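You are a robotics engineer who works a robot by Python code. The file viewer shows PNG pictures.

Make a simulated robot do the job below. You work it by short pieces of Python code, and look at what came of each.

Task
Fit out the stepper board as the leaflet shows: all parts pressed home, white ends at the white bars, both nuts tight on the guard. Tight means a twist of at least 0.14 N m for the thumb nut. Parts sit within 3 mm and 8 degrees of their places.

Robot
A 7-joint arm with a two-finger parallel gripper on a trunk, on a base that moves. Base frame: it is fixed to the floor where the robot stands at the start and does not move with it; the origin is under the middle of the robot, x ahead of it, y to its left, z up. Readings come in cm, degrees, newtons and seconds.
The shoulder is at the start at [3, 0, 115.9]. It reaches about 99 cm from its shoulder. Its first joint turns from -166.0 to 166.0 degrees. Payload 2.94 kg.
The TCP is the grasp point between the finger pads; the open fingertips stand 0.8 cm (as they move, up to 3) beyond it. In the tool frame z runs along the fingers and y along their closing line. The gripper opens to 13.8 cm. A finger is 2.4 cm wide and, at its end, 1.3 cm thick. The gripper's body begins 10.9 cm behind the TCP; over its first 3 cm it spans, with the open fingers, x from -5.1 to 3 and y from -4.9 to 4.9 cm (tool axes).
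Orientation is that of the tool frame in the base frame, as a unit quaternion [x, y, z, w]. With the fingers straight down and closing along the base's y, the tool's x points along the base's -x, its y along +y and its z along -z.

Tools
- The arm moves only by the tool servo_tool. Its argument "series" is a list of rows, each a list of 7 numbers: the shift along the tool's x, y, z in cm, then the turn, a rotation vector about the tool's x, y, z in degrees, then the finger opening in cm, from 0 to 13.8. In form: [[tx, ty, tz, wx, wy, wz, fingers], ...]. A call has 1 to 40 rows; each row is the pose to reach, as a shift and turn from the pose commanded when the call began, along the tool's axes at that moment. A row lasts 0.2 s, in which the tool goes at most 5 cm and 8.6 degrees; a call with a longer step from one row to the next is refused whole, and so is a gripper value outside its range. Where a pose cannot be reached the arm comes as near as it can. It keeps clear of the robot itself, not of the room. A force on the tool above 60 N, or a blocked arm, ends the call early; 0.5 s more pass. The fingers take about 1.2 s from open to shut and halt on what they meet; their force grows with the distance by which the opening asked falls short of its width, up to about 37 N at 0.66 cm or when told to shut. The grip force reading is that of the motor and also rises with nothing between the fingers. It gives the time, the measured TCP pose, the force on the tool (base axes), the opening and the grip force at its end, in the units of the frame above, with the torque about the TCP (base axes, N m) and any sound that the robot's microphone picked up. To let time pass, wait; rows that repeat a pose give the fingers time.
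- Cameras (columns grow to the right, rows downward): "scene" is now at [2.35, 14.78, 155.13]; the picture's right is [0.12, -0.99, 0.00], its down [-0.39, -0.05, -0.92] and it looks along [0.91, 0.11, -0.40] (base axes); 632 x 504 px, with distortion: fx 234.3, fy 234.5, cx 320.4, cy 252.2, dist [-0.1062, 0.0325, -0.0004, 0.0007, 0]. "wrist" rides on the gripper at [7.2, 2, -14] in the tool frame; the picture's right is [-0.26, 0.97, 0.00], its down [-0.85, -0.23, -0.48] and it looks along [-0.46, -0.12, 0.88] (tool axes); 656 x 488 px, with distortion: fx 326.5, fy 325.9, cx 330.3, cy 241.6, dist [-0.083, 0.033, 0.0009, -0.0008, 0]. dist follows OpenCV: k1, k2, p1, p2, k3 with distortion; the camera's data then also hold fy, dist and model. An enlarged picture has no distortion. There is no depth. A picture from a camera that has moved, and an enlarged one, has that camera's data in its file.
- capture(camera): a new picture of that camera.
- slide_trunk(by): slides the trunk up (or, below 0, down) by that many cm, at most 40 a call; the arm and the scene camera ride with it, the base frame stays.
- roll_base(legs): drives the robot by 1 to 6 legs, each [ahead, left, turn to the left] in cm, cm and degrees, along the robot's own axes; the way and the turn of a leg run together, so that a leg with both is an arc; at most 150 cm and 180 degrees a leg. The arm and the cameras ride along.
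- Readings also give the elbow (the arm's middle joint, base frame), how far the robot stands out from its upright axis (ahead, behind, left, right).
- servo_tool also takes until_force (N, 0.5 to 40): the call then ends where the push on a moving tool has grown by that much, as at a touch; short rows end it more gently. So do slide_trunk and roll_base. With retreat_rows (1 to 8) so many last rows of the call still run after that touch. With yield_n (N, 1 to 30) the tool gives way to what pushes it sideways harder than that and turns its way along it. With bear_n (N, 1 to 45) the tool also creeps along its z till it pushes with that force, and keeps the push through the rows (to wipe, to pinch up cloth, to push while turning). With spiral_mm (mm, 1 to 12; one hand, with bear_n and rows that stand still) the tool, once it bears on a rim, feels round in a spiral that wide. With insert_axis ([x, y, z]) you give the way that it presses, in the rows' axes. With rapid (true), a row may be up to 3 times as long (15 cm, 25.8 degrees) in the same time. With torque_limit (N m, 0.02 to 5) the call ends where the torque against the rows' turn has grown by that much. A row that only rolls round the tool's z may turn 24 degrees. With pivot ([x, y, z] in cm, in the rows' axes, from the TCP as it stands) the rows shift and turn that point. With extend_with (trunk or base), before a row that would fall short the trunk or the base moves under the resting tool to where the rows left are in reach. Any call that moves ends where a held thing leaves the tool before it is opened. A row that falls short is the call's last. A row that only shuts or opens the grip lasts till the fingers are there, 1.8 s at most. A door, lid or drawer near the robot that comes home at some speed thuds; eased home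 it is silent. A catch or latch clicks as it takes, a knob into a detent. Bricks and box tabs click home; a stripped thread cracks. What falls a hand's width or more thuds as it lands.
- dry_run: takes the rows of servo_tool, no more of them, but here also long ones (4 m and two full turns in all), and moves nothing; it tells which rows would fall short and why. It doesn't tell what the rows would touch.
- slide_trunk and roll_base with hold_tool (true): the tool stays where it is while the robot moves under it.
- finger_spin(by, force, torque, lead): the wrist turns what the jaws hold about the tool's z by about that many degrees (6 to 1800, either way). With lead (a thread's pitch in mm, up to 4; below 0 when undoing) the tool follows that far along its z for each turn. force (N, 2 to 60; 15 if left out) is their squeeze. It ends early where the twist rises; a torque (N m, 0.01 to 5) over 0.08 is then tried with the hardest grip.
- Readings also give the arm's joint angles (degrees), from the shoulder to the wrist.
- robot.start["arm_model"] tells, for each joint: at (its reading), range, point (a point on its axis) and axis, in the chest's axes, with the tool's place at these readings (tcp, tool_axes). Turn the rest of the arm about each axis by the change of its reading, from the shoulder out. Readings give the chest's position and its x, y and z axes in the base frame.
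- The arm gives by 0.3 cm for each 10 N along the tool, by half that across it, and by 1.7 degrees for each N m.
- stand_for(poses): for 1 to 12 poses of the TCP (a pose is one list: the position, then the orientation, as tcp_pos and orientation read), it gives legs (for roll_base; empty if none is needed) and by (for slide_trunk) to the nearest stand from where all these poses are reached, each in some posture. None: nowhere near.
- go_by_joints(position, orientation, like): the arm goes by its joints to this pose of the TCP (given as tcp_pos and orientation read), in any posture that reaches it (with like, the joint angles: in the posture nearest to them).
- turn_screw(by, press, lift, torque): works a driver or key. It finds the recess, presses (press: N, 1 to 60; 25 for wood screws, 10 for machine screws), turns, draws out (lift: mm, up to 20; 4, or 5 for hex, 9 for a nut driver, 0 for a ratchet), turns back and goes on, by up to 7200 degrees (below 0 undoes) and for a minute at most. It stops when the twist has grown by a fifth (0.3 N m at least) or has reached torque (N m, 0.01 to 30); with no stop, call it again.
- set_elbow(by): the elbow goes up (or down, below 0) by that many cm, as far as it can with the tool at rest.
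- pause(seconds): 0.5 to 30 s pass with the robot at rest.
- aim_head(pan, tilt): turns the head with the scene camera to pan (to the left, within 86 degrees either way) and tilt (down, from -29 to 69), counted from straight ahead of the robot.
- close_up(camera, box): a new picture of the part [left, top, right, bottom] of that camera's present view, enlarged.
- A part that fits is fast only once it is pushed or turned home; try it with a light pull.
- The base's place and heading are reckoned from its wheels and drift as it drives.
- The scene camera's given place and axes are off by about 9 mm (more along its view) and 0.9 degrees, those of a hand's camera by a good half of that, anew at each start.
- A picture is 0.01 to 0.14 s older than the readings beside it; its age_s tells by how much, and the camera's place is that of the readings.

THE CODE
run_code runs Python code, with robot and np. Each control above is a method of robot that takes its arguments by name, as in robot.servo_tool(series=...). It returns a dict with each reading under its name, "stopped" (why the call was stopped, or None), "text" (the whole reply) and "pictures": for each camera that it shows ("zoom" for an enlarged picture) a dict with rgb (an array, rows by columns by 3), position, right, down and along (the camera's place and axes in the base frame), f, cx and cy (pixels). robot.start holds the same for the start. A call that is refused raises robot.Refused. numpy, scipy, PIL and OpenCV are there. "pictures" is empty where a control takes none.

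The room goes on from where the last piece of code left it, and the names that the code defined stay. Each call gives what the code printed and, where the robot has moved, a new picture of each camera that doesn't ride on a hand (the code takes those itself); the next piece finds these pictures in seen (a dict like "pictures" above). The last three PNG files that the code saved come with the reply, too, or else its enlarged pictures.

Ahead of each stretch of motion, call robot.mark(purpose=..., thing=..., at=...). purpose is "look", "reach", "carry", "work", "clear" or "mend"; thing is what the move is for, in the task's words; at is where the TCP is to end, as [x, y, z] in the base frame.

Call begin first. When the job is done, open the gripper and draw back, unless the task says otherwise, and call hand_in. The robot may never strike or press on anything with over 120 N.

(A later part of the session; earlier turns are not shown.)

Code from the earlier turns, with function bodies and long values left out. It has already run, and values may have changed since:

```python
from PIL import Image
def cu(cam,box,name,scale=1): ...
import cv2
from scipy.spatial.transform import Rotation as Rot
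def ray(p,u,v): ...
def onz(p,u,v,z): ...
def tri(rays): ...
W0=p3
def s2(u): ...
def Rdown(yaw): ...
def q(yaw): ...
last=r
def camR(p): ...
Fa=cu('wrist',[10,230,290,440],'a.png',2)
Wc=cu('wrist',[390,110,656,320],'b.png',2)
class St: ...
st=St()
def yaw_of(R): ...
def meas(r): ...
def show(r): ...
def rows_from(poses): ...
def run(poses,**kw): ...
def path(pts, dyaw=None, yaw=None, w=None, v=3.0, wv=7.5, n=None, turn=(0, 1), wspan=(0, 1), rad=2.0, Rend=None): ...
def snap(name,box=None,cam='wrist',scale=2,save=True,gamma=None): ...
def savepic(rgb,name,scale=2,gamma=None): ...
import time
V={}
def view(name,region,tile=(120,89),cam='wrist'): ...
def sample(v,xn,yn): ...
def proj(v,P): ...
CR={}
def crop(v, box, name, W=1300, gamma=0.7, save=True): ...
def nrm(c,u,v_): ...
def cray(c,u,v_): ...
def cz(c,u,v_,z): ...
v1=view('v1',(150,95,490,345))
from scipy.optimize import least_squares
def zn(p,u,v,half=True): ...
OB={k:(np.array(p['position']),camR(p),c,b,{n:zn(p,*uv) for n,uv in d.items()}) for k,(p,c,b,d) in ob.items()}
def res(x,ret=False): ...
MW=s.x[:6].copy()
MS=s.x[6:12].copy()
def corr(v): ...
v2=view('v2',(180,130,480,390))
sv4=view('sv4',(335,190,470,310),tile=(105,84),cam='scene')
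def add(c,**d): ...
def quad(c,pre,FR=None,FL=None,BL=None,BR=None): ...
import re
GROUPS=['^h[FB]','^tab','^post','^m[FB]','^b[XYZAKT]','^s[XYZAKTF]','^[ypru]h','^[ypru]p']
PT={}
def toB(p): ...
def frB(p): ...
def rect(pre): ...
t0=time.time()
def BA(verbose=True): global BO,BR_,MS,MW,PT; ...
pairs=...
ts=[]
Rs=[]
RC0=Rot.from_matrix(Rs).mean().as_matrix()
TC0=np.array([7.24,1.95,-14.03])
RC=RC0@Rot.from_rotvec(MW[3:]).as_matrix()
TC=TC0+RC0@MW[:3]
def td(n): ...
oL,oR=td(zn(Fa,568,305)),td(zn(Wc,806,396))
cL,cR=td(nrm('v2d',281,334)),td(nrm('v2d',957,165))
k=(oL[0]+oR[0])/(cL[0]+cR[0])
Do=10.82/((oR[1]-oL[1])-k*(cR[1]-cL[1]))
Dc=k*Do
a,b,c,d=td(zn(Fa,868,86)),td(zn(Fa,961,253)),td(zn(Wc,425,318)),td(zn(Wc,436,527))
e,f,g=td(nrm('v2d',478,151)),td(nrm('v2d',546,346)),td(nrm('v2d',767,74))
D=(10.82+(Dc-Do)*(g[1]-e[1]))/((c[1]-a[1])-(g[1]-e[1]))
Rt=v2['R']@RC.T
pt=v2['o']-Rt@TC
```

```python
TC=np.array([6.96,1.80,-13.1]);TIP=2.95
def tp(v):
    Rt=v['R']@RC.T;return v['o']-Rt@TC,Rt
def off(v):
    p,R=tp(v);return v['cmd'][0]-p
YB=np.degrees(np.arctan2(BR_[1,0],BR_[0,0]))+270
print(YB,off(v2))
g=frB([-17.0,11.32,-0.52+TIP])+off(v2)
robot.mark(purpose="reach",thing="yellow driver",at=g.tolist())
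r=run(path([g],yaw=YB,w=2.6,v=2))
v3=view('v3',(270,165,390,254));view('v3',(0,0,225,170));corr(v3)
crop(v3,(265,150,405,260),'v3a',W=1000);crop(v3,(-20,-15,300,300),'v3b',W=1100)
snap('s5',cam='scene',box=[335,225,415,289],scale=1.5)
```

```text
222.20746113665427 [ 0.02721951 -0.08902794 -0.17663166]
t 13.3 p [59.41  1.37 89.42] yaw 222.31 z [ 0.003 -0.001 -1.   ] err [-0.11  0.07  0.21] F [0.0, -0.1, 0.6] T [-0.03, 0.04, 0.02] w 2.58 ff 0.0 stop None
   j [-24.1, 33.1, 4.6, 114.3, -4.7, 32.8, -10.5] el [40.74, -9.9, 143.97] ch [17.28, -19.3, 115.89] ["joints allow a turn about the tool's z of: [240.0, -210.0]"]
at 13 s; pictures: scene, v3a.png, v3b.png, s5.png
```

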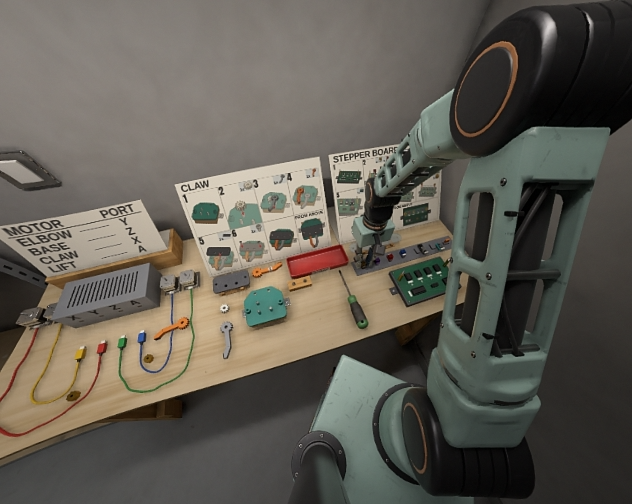

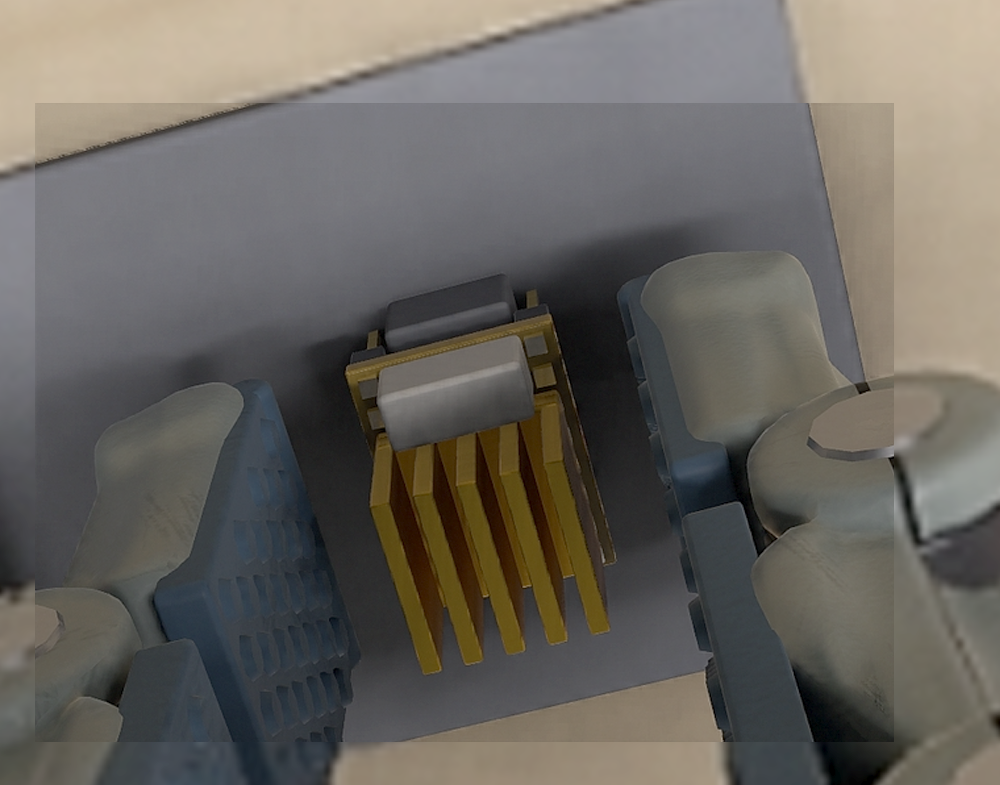

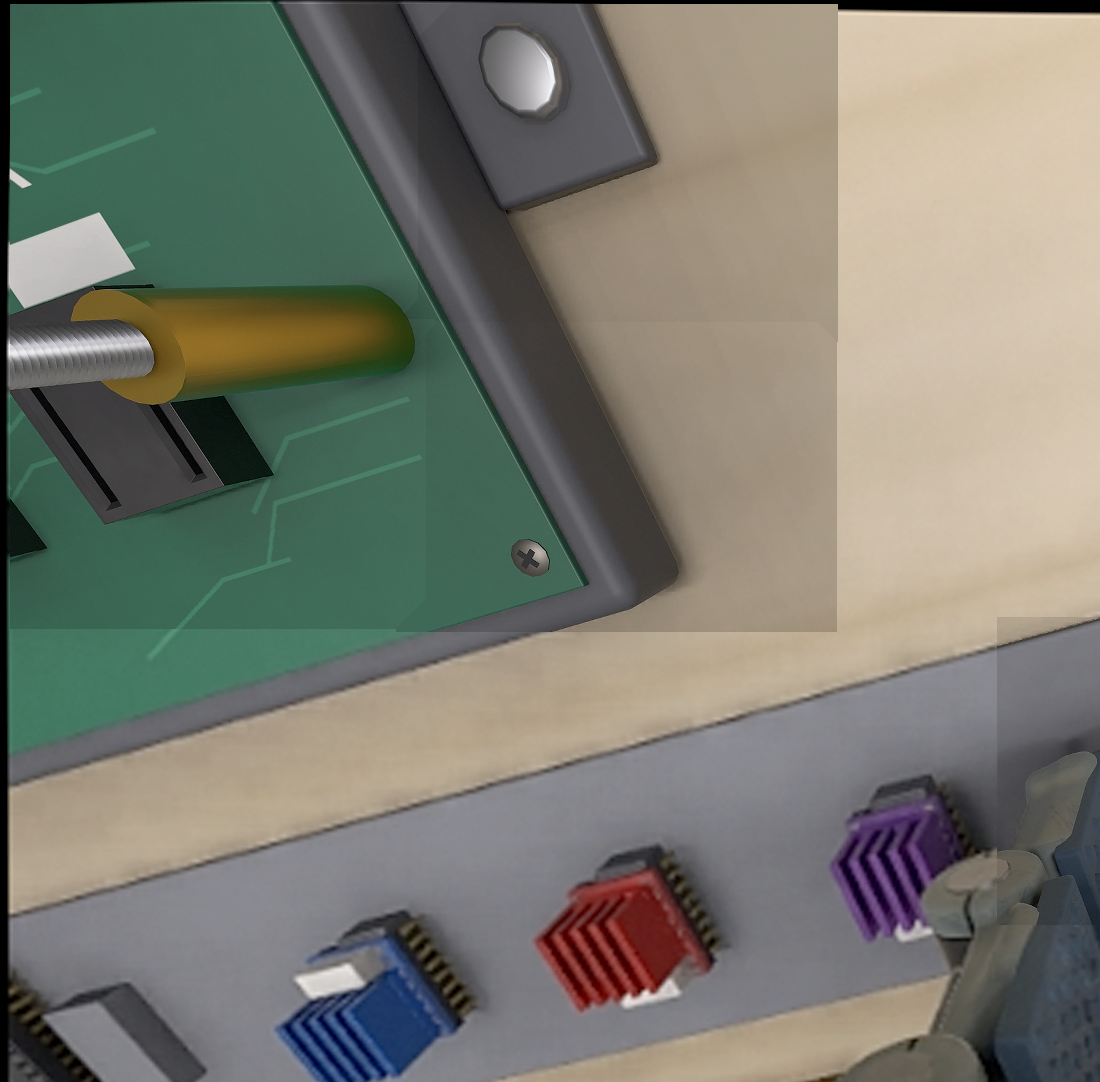

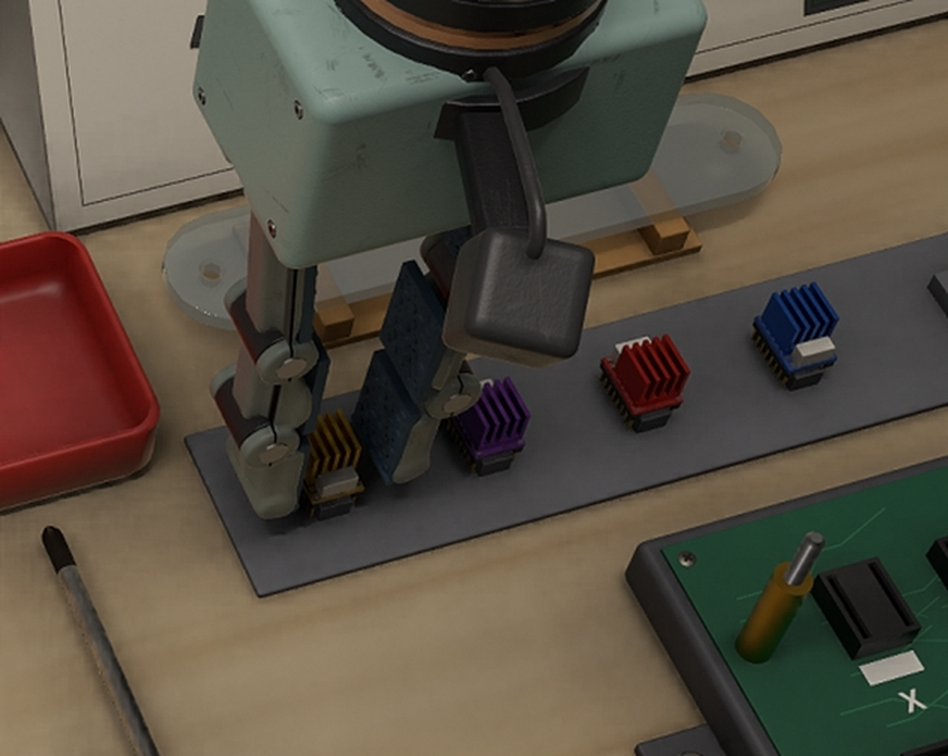

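```python
quad('v3a','yh',(370,506),(562,457),(609,631),(422,674));quad('v3a','yp',FR=(346,375),FL=(552,321),BL=(616,561))
quad('v3b','bX',FL=(100,212),BL=(135,268),BR=(25,308));quad('v3b','sX',BL=(223,485),BR=(105,524));add('v3b',hBL=(528,558),tabL=(519,70))
BA()
print(toB(tp(v3)[0]),yaw_of(tp(v3)[1]),tp(v3)[1][:,2],off(v3))
for pre in 'sY yh yp'.split(): rect(pre)
e=toB(tp(v3)[0])-[-17,11.32,2.43]
if np.abs(e).max()<0.12:
    r=run([(st.p,st.R,0.0)])
    v4=view('v4',(270,165,390,254));corr(v4)
    crop(v4,(270,165,390,254),'v4a',W=1000)
```

```text
cost 42.4 194 MW [-0.03  0.06  0.93] [-0.13 -0.29  0.1 ] MS [ 0.26  0.63 -1.26] [0.45 0.58 0.24]
   v1 [ 0.01 -0.04 -0.12] [-0.06  0.03 -0.1 ]
   v2 [0.04 0.01 0.03] [-0.03 -0.06  0.09]
   sv4 [ 0. -0.  0.] [-0.01 -0.01 -0.01]
   v3 [-0.02  0.04 -0.03] [ 0.    0.04 -0.03]
board [ 62.55 -18.84  86.98] -47.81
[-17.01511194  11.2994696    2.4218187 ] 222.2791882892994 [ 0.00253947 -0.0029077  -0.99999255] [ 0.0272939  -0.05587417 -0.1960317 ]
sY {'FR': [-0.9, 1.08], 'FL': [-2.72, 1.07], 'BL': [-2.69, 3.35], 'BR': [-0.92, 3.37]} c [-1.808  2.22   0.847]
yh {'FR': [-16.3, 10.82], 'FL': [-17.69, 10.81], 'BL': [-17.69, 12.21], 'BR': [-16.29, 12.2]} c [-16.993  11.508   0.636]
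yp {'FR': [-16.2, 10.31], 'FL': [-17.79, 10.3], 'BL': [-17.78, 12.33], 'BR': [-16.21, 12.34]} c [-16.993  11.319  -0.692]
t 14.1 p [59.41  1.37 89.41] yaw 222.31 z [ 0.003 -0.001 -1.   ] err [-0.11  0.07  0.2 ] F [0.1, -0.3, -1.0] T [-0.02, 0.03, 0.04] w 1.42 ff 36.5 stop None
   j [-24.1, 33.1, 4.6, 114.3, -4.7, 32.8, -10.5] el [40.74, -9.9, 143.97] ch [17.3, -19.19, 115.92] ['mean force: [0.03, 0.2, -0.2]', "joints allow a turn about the tool's z of: [240.0, -210.0]"]
at 14 s; pictures: scene, v4a.png
```

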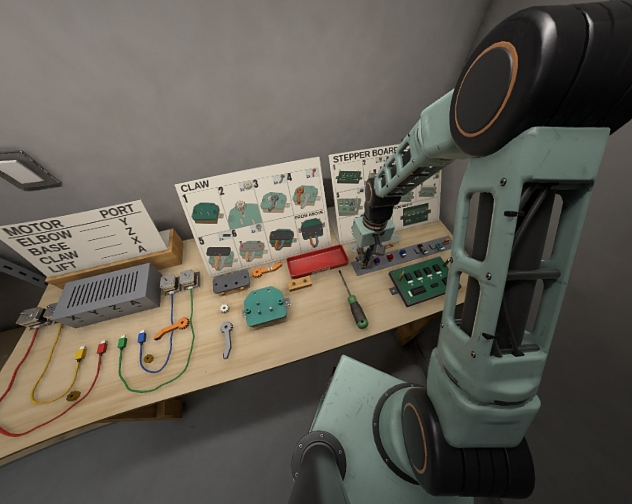

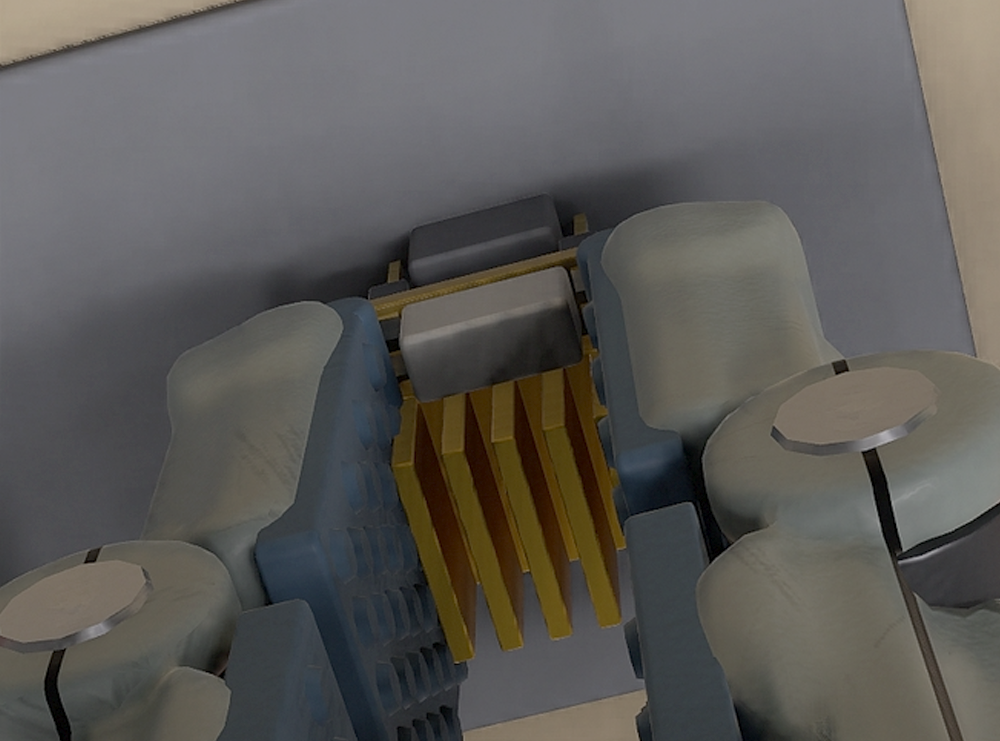

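```python
def tz(c,u,v_,z):
    d=td(nrm(c,u,v_));return TC+d*(z-TC[2])
print([tz('v4a',*uv,1.785)[:2].round(3) for uv in [(392,467),(455,662),(565,425),(621,624)]])
print([tz('v3a',*uv,1.785)[:2].round(3) for uv in [(370,506),(422,674),(520,469),(568,639)]])
OF=off(v3)
def B(s,d,z): return frB([s,d,z])+OF
robot.mark(purpose="carry",thing="yellow driver",at=B(-1.8,2.2,4.4).tolist())
r=run(path([B(-17,11.32,8.3),B(-3.5,6.8,8.3),B(-1.8,2.21,7.6),B(-1.8,2.21,5.7)],v=2.5,rad=2.5))
v5=view('v5',(155,70,505,255));corr(v5)
crop(v5,(170,80,500,280),'v5a')
```

```text
[array([ 0.479, -0.697]), array([-0.913, -0.697]), array([0.471, 0.378]), array([-0.925,  0.37 ])]
[array([ 0.493, -0.706]), array([-0.901, -0.722]), array([0.489, 0.382]), array([-0.901,  0.376])]
t 17.1 p [ 62.98 -15.92  92.63] yaw 222.31 z [ 0.003 -0.001 -1.   ] err [-0.03  0.16  0.14] F [-0.7, -0.2, 1.1] T [-0.02, -0.01, 0.02] w 1.42 ff 36.9 stop None
   j [-1.6, 27.4, 3.4, 116.9, -2.7, 35.7, -35.5] el [39.84, -18.74, 146.21] ch [17.31, -19.18, 115.93] ["joints allow a turn about the tool's z of: [260.0, -190.0]"]
at 17 s; pictures: scene, v5a.png
```

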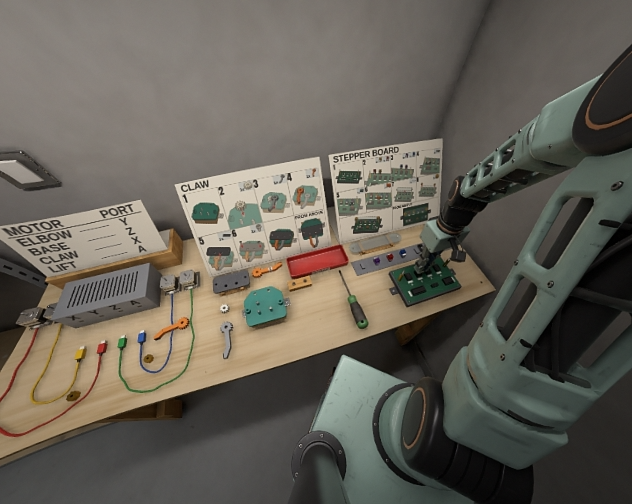

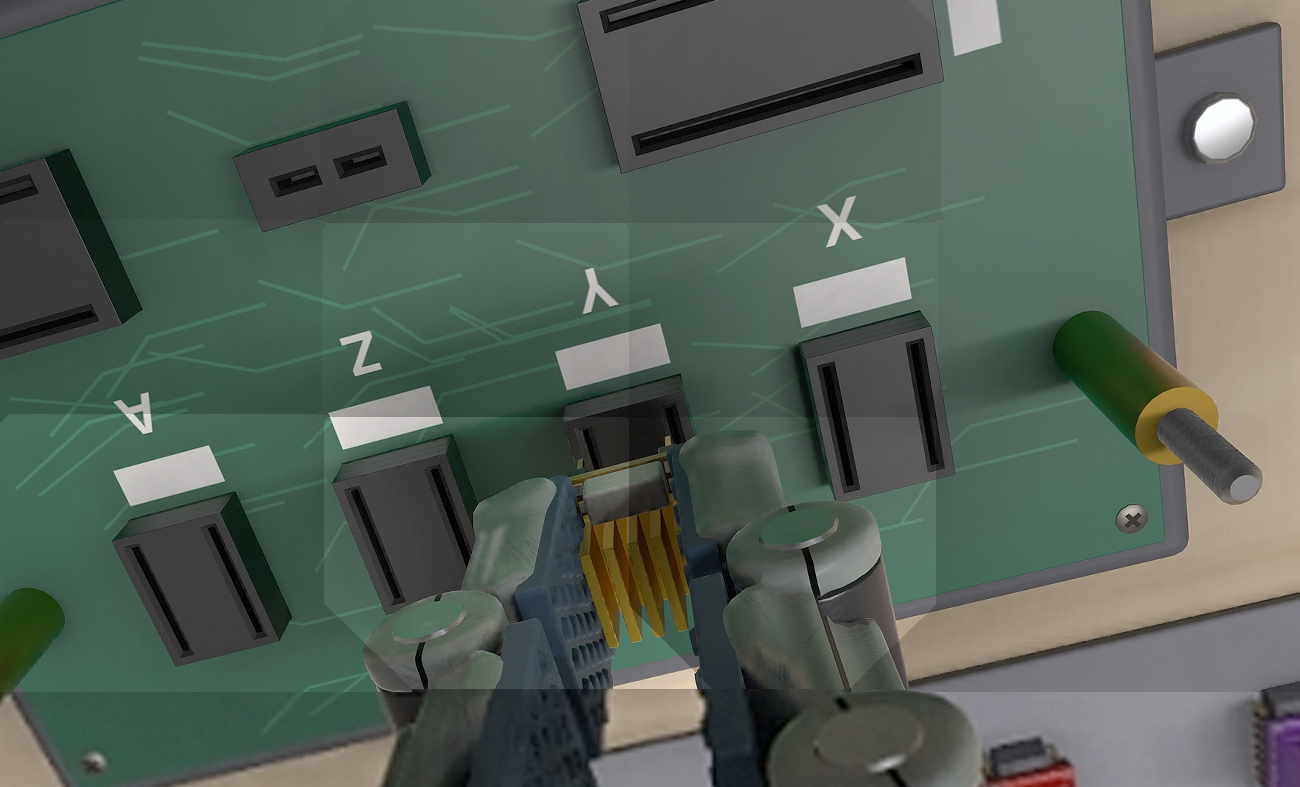

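```python
quad('v5a','bX',(793,288),(905,257),(912,298),(802,328));quad('v5a','bY',(555,352),(660,323),(670,362),(567,390))
quad('v5a','bZ',(329,413),(430,386),(443,423),(343,450));quad('v5a','bA',(113,471),(209,445),(225,481),(130,506))
quad('v5a','bK',BL=(1002,42),BR=(954,56))
quad('v5a','sX',(802,362),(930,326),(955,473),(836,504));quad('v5a','sA',(112,541),(219,512),(279,642),(177,667))
quad('v5a','sZ',FR=(332,484),FL=(445,454));quad('v5a','sF',(233,157),(395,108),(423,185),(263,232));quad('v5a','sK',BR=(622,173),BL=(943,80));quad('v5a','sT',FL=(45,157),BL=(122,324))
add('v5a',hBL=(1132,520),postL=(1244,488),hBR=(93,764),tabL=(1223,129))
BA()
def where(v):
    p,R=tp(v);print('tool in B',toB(p).round(3),'yaw-YB %.2f'%(yaw_of(R)-(np.degrees(np.arctan2(BR_[1,0],BR_[0,0]))+270)),'z in B',(R[:,2]@BR_).round(4),'off',off(v).round(3));return p,R
p,R=where(v5)
for pre in 'bX bY bZ bA sX sY sA sF sK sT'.split(): rect(pre)
print(toB(PT['postL']),toB(p+R@[-0.02,0,4.12]))
def over(c,lines,name=None,col=(255,0,0)):
    c_=CR[c];im=c_['rgb'].copy()
    for L in lines:
        x,y=proj(c_['v'],np.array(L));pts=np.stack([x*c_['f']+c_['cx'],y*c_['f']+c_['cy']],1)
        cv2.polylines(im,[np.round(pts*16).astype(np.int32)],False,col,1,cv2.LINE_AA,4)
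    Image.fromarray(im).save((name or c)+'.png')
def rc(cx,cy,hx,hy,z): return np.array([[cx-hx,cy-hy,z],[cx+hx,cy-hy,z],[cx+hx,cy+hy,z],[cx-hx,cy+hy,z],[cx-hx,cy-hy,z]])
view('v5',(275,160,385,242),tile=(105,78))
crop(v5,(290,160,370,250),'v5b',W=900)
T=lambda P:p+np.array(P)@R.T
over('v5b',[T(rc(-0.22,0,0.7,0.7,1.785)),T(rc(-0.02,0,0.89,0.57,4.12)),frB(rc(-1.8,2.22,0.57,0.89,0.85))])
```

```text
cost 71.9 270 MW [-0.04  0.09  0.99] [-0.13 -0.24  0.11] MS [ 0.27  0.6  -1.24] [0.45 0.56 0.26]
   v1 [-0.   -0.05 -0.12] [-0.07 -0.01 -0.11]
   v2 [0.04 0.01 0.05] [-0.02 -0.05  0.09]
   sv4 [ 0. -0.  0.] [-0.01 -0.01 -0.01]
   v3 [-0.01  0.05 -0.02] [ 0.    0.04 -0.03]
   v5 [ 0.    0.01 -0.01] [0.03 0.04 0.  ]
board [ 62.6  -18.82  86.94] -47.83
tool in B [-1.756  2.313  5.686] yaw-YB 0.14 z in B [ 0.0025  0.0025 -1.    ] off [-0.13  -0.112 -0.135]
bX {'FR': [-4.58, 0.26], 'FL': [-6.22, 0.25], 'BL': [-6.21, 0.86], 'BR': [-4.58, 0.86]} c [-5.399  0.558 -0.   ]
bY {'FR': [-0.98, 0.26], 'FL': [-2.59, 0.26], 'BL': [-2.59, 0.86], 'BR': [-0.98, 0.87]} c [-1.786  0.562 -0.001]
bZ {'FR': [2.61, 0.27], 'FL': [0.99, 0.27], 'BL': [0.99, 0.87], 'BR': [2.63, 0.88]} c [1.805 0.571 0.   ]
bA {'FR': [6.2, 0.27], 'FL': [4.58, 0.27], 'BL': [4.59, 0.88], 'BR': [6.21, 0.88]} c [ 5.395  0.572 -0.   ]
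sX {'FR': [-4.46, 1.09], 'FL': [-6.3, 1.07], 'BL': [-6.29, 3.35], 'BR': [-4.51, 3.36]} c [-5.39   2.218  0.83 ]
sY {'FR': [-0.9, 1.08], 'FL': [-2.71, 1.08], 'BL': [-2.68, 3.36], 'BR': [-0.92, 3.38]} c [-1.801  2.223  0.832]
sA {'FR': [6.29, 1.09], 'FL': [4.52, 1.07], 'BL': [4.51, 3.39], 'BR': [6.29, 3.39]} c [5.403 2.236 0.833]
sF {'FR': [2.26, -3.57], 'FL': [-0.03, -3.57], 'BL': [-0.05, -2.59], 'BR': [2.25, -2.58]} c [ 1.109 -3.079  0.833]
sK {'FR': [-2.67, -4.14], 'FL': [-6.97, -4.1], 'BL': [-6.93, -2.05], 'BR': [-2.65, -2.04]} c [-4.806 -3.082  0.834]
sT {'FR': [7.75, -4.19], 'FL': [4.66, -4.22], 'BL': [4.66, -1.93], 'BR': [7.76, -1.93]} c [ 6.209 -3.068  0.833]
[-8.59785282  2.20330706  5.60910454] [-1.74639851  2.34280489  1.56648376]
at 17 s; pictures: v5b.png
```

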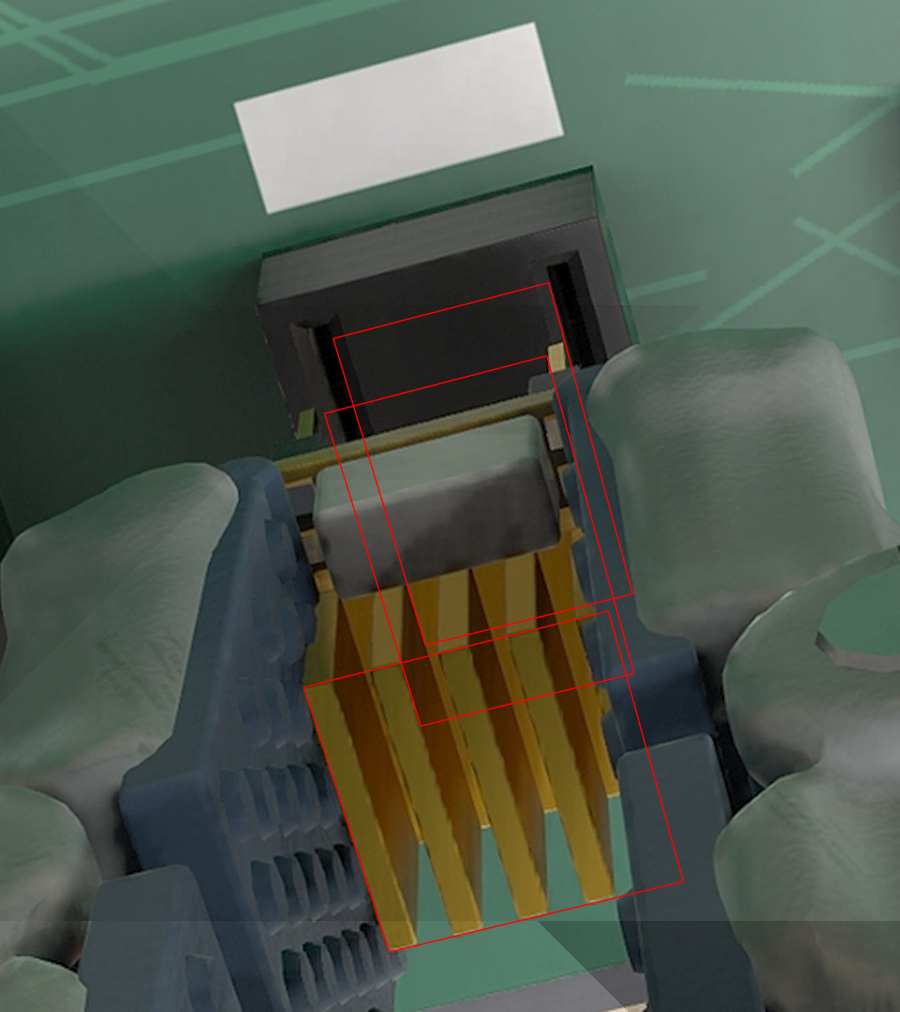

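```python
OF=off(v5)
robot.mark(purpose="work",thing="yellow driver",at=B(-1.8,2.2,4.35).tolist())
s_,d_=-1.81,2.19
r=run([(B(s_,d_,z),st.R,0) for z in (5.45,5.2,5.05,4.9,4.75,4.6)],until_force=10)
v6=view('v6',(275,160,385,242),tile=(105,78));corr(v6)
crop(v6,(200,100,460,280),'v6a',W=1200)
```

```text
t 18.6 p [ 62.97 -16.06  91.51] yaw 222.31 z [ 0.003 -0.001 -1.   ] err [0.09 0.06 0.11] F [1.1, 0.8, 1.8] T [0.02, -0.05, -0.02] w 1.42 ff 37.3 stop None
   j [-1.5, 28.5, 3.4, 117.4, -2.8, 33.9, -35.5] el [40.25, -18.32, 145.5] ch [17.32, -19.18, 115.92] ["joints allow a turn about the tool's z of: [260.0, -190.0]"]
at 19 s; pictures: scene, v6a.png
```

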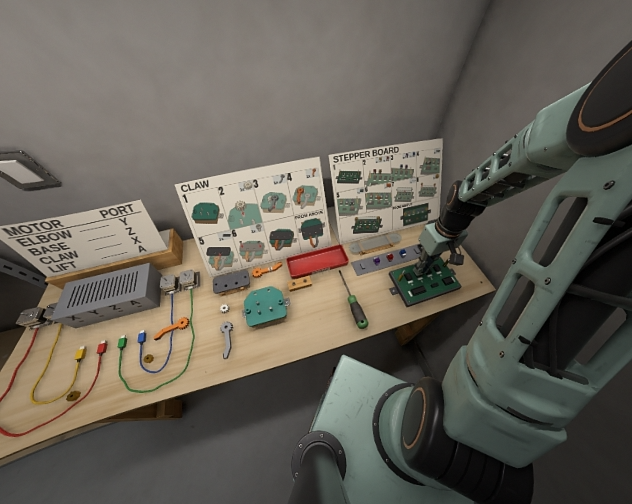

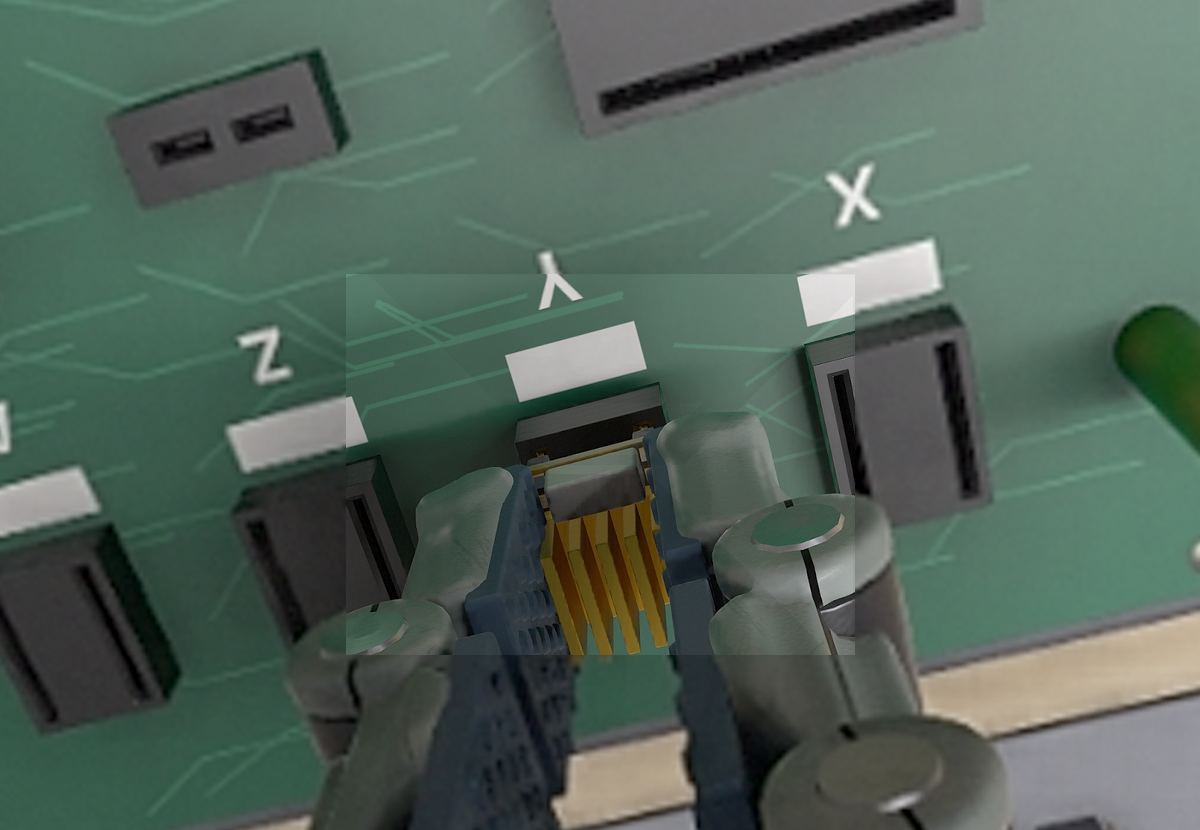

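```python
def ortho(v,box,z,res=0.02):
    s0,s1,d0,d1=box
    S,D=np.meshgrid(np.arange(s0,s1,res),np.arange(d1,d0,-res))
    P=frB(np.stack([S,D,np.full(S.shape,z)],-1));x,y=proj(v,P)
    bad=(np.abs(x)>1.3)|(np.abs(y)>1.1)|(((P-v['o'])@v['R'])[...,2]<=0);x=np.where(bad,3,x);y=np.where(bad,3,y)
    return sample(v,x,y),S,D
def bars(v):
    vv=dict(v);vv['tiles']=[]
    im,S,D=ortho(vv,(-9.2,9.2,-4.8,1.6),0.0)
    g=im[...,0].astype(float)*0.5+im.min(-1)*0.5;out={}
    for n,(cx,cy,hx,hy) in BARS.items():
        m=(abs(S-cx)<hx+0.55)&(abs(D-cy)<hy+0.5)
        hi=np.percentile(g[m],88);lo=np.percentile(g[m],45)
        if hi-lo<25: continue
        k,lab,stt,_=cv2.connectedComponentsWithStats(((g>(hi+lo)/2)&m).astype(np.uint8))
        if k<2: continue
        j=1+np.argmax(stt[1:,4]);sel=lab==j;a=sel.sum()*0.02**2/(4*hx*hy)
        sx,sy=S[sel].std()*3**.5/hx,D[sel].std()*3**.5/hy
        if 0.9<a<1.12 and abs(sx-1)*hx<0.035 and abs(sy-1)*hy<0.035: out[n]=(S[sel].mean(),D[sel].mean(),a)
    return out
BARS=dict(X=(-5.4,0.565,.81,.305),Y=(-1.8,0.565,.81,.305),Z=(1.8,0.565,.81,.305),A=(5.4,0.565,.81,.305),K=(-7.59,-3.085,.305,.9),T=(8.39,-3.085,.305,1.0))
def loc(v,quiet=False):
    corr(v);o0,R0=v['o'].copy(),v['R'].copy()
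    for it in range(2):
        b=bars(v)
        if len(b)<2: print('loc: too few bars',b);break
        obs=[(frB([*BARS[n][:2],0]),np.array(proj(v,frB([b[n][0],b[n][1],0])))) for n in b]
        def f(x):
            R=Rot.from_rotvec(x[3:]).as_matrix()@R0;out=[x[:3]/0.1,x[3:]/np.radians(0.08)]
            for P,uv in obs: c=(P-o0-x[:3])@R;out.append((c[:2]/c[2]-uv)/0.0005)
            return np.concatenate(out)
        s=least_squares(f,np.zeros(6));v['o']=o0+s.x[:3];v['R']=Rot.from_rotvec(s.x[3:]).as_matrix()@R0
    else:
        print(v['name'],''.join(b),'cost %.1f'%s.cost,s.x[:3].round(2),end=' ')
    return where(v)
keep=v5['o'],v5['R'];loc(v5);v5['o'],v5['R']=keep
print(bars(v1))
loc(v6)
r=run([(B(s_,d_,z),st.R,0) for z in (4.4,4.2,4.0,3.8,3.6,3.45,3.45)],until_force=36)
v7=view('v7',(275,160,385,242),tile=(105,78));p,R=loc(v7)
crop(v7,(290,160,370,250),'v7a',W=800)
over('v7a',[T(rc(-0.22,0,0.7,0.7,1.785))])
```

```text
v5 XYZAK cost 1.7 [ 0.01  0.06 -0.02] tool in B [-1.777  2.352  5.676] yaw-YB 0.11 z in B [ 0.0029  0.0028 -1.    ] off [-0.146 -0.154 -0.125]
{'X': (np.float64(-5.369896496815367), np.float64(0.498001592356687), np.float64(1.0167982189840115)), 'Y': (np.float64(-1.7589465219141105), np.float64(0.5052915158825886), np.float64(1.0066788099574984)), 'Z': (np.float64(1.8257063270988503), np.float64(0.5014086748905682), np.float64(1.0172029953450719)), 'A': (np.float64(5.425926226185339), np.float64(0.5019700040535054), np.float64(0.9985832827362882)), 'K': (np.float64(-7.57667613636367), np.float64(-3.140717329545458), np.float64(1.0258652094717668))}
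v6 XYZAK cost 3.3 [ 0.01 -0.09 -0.1 ] tool in B [-1.832  2.235  4.63 ] yaw-YB 0.12 z in B [ 0.0025  0.001  -1.    ] off [-0.148 -0.159 -0.165]
t 20.1 p [ 62.92 -16.11  91.36] yaw 222.45 z [ 0.007  0.003 -1.   ] err [0.04 0.01 1.11] F [-0.7, 1.1, 22.0] T [0.08, 0.09, 0.08] w 1.42 ff 36.6 stop None
   j [-1.4, 29.2, 3.4, 117.3, -2.9, 33.3, -35.6] el [40.77, -18.69, 145.7] ch [17.06, -19.35, 115.91] ["joints allow a turn about the tool's z of: [260.0, -190.0]", 'heard: snap']
v7 XYZAK cost 3.8 [ 0.01 -0.11 -0.06] tool in B [-1.823  2.239  4.309] yaw-YB 0.24 z in B [ 0.0035  0.0058 -1.    ] off [-0.157 -0.155 -0.994]
at 20 s; pictures: scene, v7a.png
```

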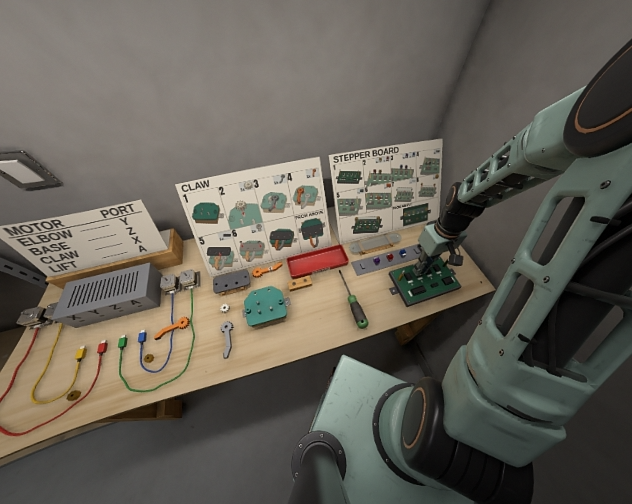

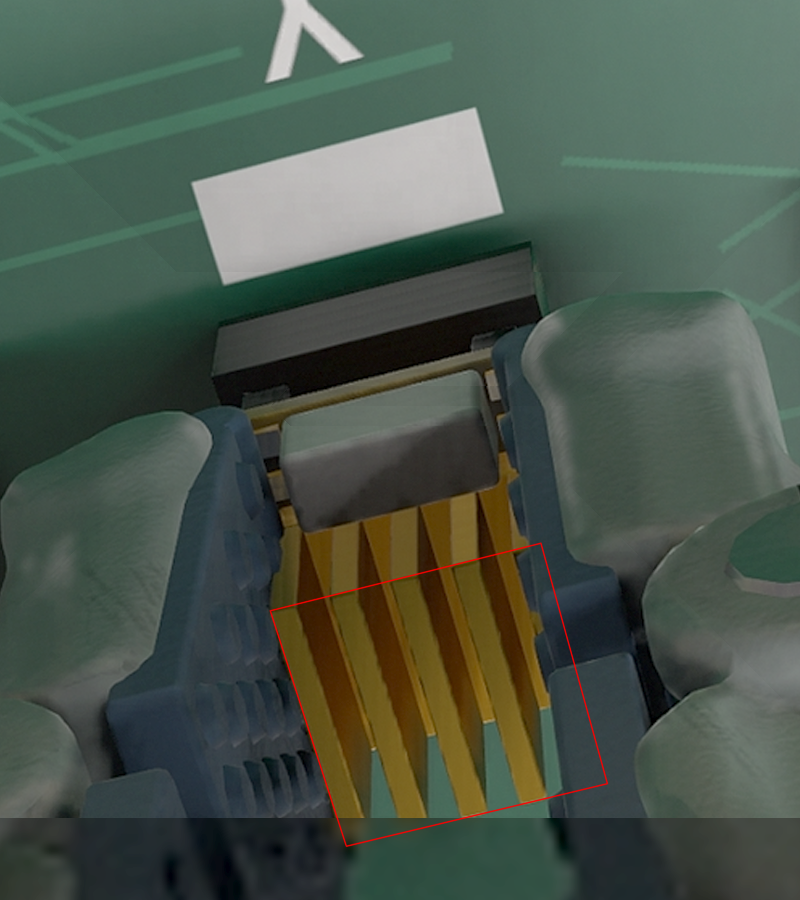

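```python
r=run([(B(s_,d_,z),st.R,0) for z in (3.9,4.25,4.42,4.42,4.42)])
v8=view('v8',(275,160,385,242),tile=(105,78));p,R=loc(v8)
```

```text
t 21.2 p [ 62.93 -16.11  91.36] yaw 222.56 z [ 0.004  0.001 -1.   ] err [0.05 0.01 0.14] F [3.0, 0.9, -2.6] T [0.08, -0.08, 0.03] w 1.42 ff 37.1 stop None
   j [-1.4, 28.9, 3.5, 117.6, -2.9, 33.4, -35.6] el [40.7, -18.48, 145.55] ch [17.29, -19.34, 115.77] ['mean force: [2.84, 1.71, -2.44]', "joints allow a turn about the tool's z of: [260.0, -190.0]"]
v8 XYZAK cost 4.5 [ 0.06 -0.14 -0.05] tool in B [-1.829  2.239  4.315] yaw-YB 0.26 z in B [ 0.0034  0.0044 -1.    ] off [-0.154 -0.16  -0.03 ]
at 21 s; pictures: scene, 132_zoom.png, 133_zoom.png, 134_zoom.png
```

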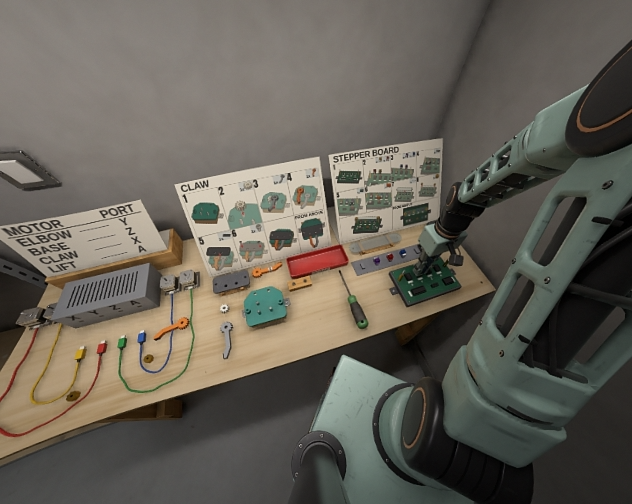

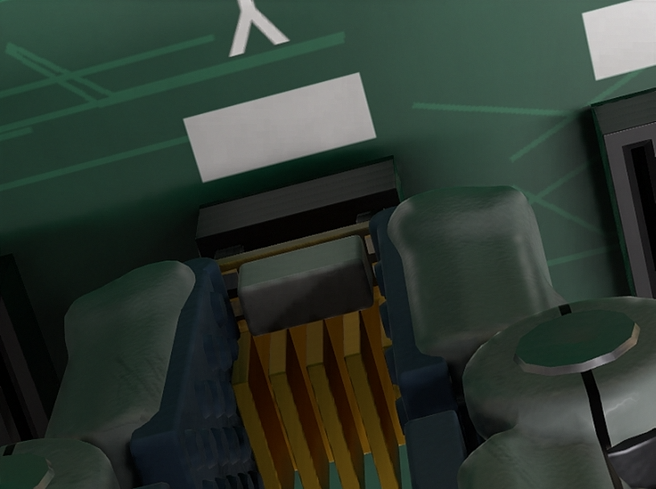

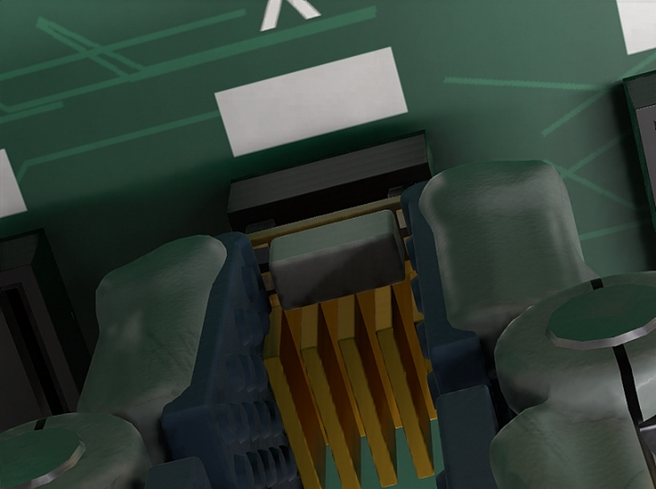

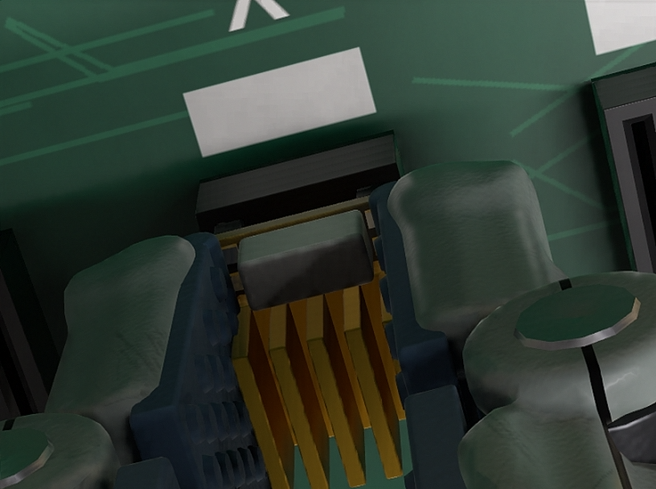

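```python
def hand(name,box=(272,165,388,251)):
    return view(name,box,tile=(box[2]-box[0],box[3]-box[1]))
print(off(v2),off(v3),off(v6));rect('rh');rect('uh');rect('ph');rect('yp')
robot.mark(purpose="clear",thing="yellow driver",at=B(s_,d_,7).tolist())
r=run([(st.p,st.R,2.5)])
up=B(s_,d_,7.6)
OF=off(v3)*0.6+off(v6)*0.4
robot.mark(purpose="reach",thing="red driver",at=B(-7,11.32,2.43).tolist())
r=run(path([up,B(-3.8,7.5,7.3),B(-7,11.32,6.2),B(-7,11.32,2.43)],v=2.5,rad=1.5))
v9=hand('v9');p,R=loc(v9)
crop(v9,(272,165,388,251),'v9a',W=800)
over('v9a',[T(rc(0.2,0,0.7,0.7,toB(p)[2]-0.636))])
savepic(v9['full']['rgb'],'a',1.5)
```

```text
[-0.04244051 -0.07509009 -0.1779321 ] [-0.02012948 -0.084938   -0.16525358] [-0.14834088 -0.15911158 -0.16455387]
rh {'FR': [-6.29, 10.47], 'FL': [-7.67, 10.46], 'BL': [-7.74, 11.8], 'BR': [-6.31, 11.83]} c [-7.001 11.138  0.641]
uh {'FR': [-1.27, 10.85], 'FL': [-2.7, 10.82], 'BL': [-2.72, 12.22], 'BR': [-1.3, 12.24]} c [-1.998 11.534  0.641]
ph {'FR': [-11.32, 10.43], 'FL': [-12.69, 10.43], 'BL': [-12.7, 11.81], 'BR': [-11.31, 11.81]} c [-12.003  11.119   0.641]
yp {'FR': [-16.22, 10.31], 'FL': [-17.8, 10.3], 'BL': [-17.79, 12.34], 'BR': [-16.22, 12.34]} c [-17.007  11.323  -0.689]
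t 22.2 p [ 62.91 -16.12  91.36] yaw 222.56 z [ 0.002  0.001 -1.   ] err [ 0.03 -0.    0.14] F [-0.3, -0.2, 0.4] T [0.01, 0.01, 0.0] w 2.49 ff 0.0 stop None
   j [-1.4, 28.9, 3.5, 117.5, -2.9, 33.4, -35.6] el [40.77, -18.34, 145.65] ch [17.24, -19.36, 115.79] ['mean force: [0.06, 0.35, 0.08]', "joints allow a turn about the tool's z of: [260.0, -190.0]"]
t 24.5 p [66.05 -5.98 89.36] yaw 222.56 z [ 0.004  0.001 -1.   ] err [-0.17  0.17  0.16] F [-0.3, -0.5, 0.8] T [0.0, -0.02, -0.02] w 2.49 ff 0.1 stop None
   j [-12.8, 36.6, 4.2, 107.2, -4.2, 36.1, -22.9] el [43.91, -13.61, 142.77] ch [17.21, -19.21, 115.81] ["joints allow a turn about the tool's z of: [250.0, -190.0]"]
loc: too few bars {'Z': (np.float64(1.8567168913558316), np.float64(0.5787866772402847), np.float64(1.0208459825946166))}
tool in B [-6.987 11.337  2.414] yaw-YB 0.21 z in B [ 0.0022  0.0049 -1.    ] off [-0.092 -0.116 -0.149]
at 24 s; pictures: scene, v9a.png, a.png
```

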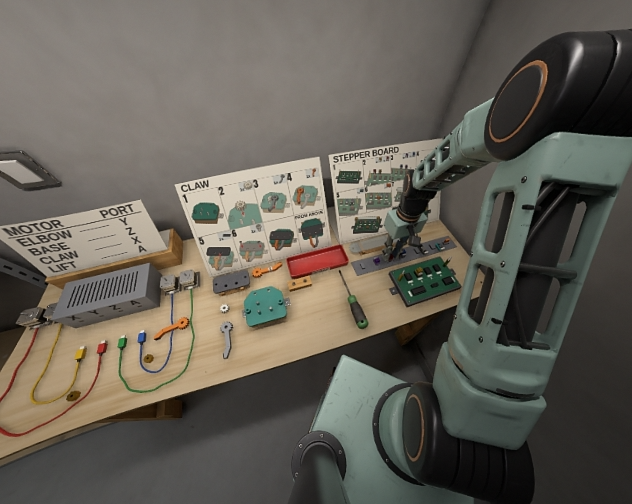

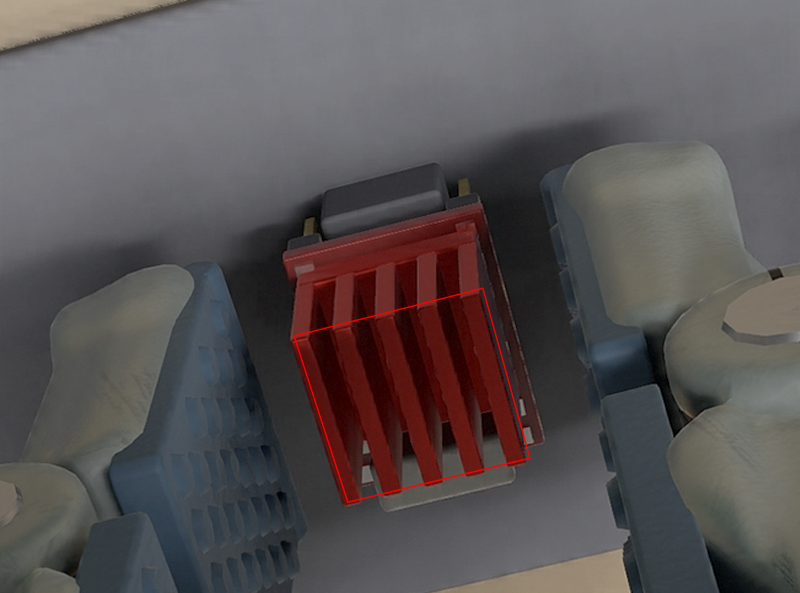

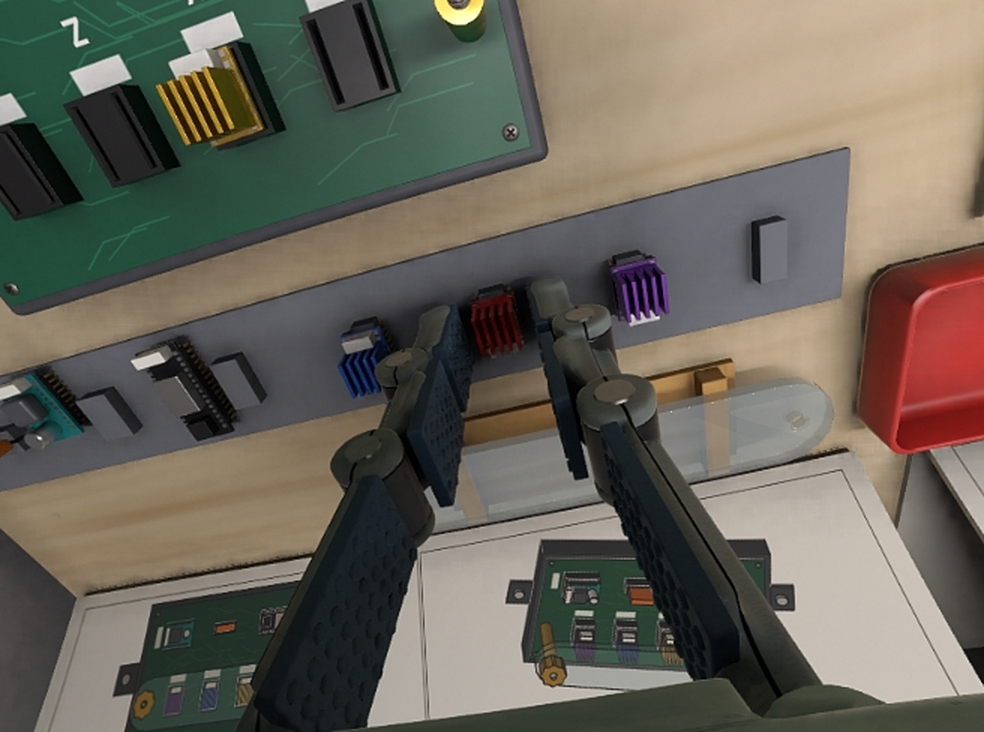

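```python
def tx(c,u,v_,x):
    d=td(nrm(c,u,v_));return TC+d*(x-TC[0])/d[0]
for n,uv,x in [('cap',(957,165),1.35),('outer',(1066,190),1.05),('outer2',(1076,300),0.0),('inner',(864,205),1.05),('outerL',(199,378),1.1),('tipout',(905,65),1.0),('midouter',(1237,470),1.05)]: print(n,tx('v2d',*uv,x).round(2))
# white block height from two views
for a,b in [((833,251),(380,396)),((973,220),(527,357)),((838,297),(394,452)),((976,265),(535,414))]:
    x,e=tri([cray('v1d',*a),cray('v3a',*b)]);print(toB(x).round(2),round(e[0],3))
x,e=tri([cray('v5a',1177,426),cray('v2b',724,540)]);print('shoulder',toB(x),e)
view('v9',(0,205,190,320),tile=(105,78));crop(v9,(-20,205,200,335),'v9b')
```

```text
cap [ 1.35  2.88 -0.73]
outer [ 1.05  3.64 -1.03]
outer2 [ 0.    3.59 -0.93]
inner [ 1.05  2.1  -0.4 ]
outerL [ 1.1  -3.75 -0.69]
tipout [1.   2.86 2.66]
midouter [ 1.05  3.71 -5.09]
[-16.49  10.34  -0.1 ] 0.026
[-17.58  10.35  -0.14] 0.036
[-16.48  10.76  -0.06] 0.011
[-17.54  10.74  -0.07] 0.012
shoulder [-8.60463438  2.20258532  3.6000934 ] [0.00021216330673400177, 0.00021216330673173194]
at 24 s; pictures: v9b.png
```

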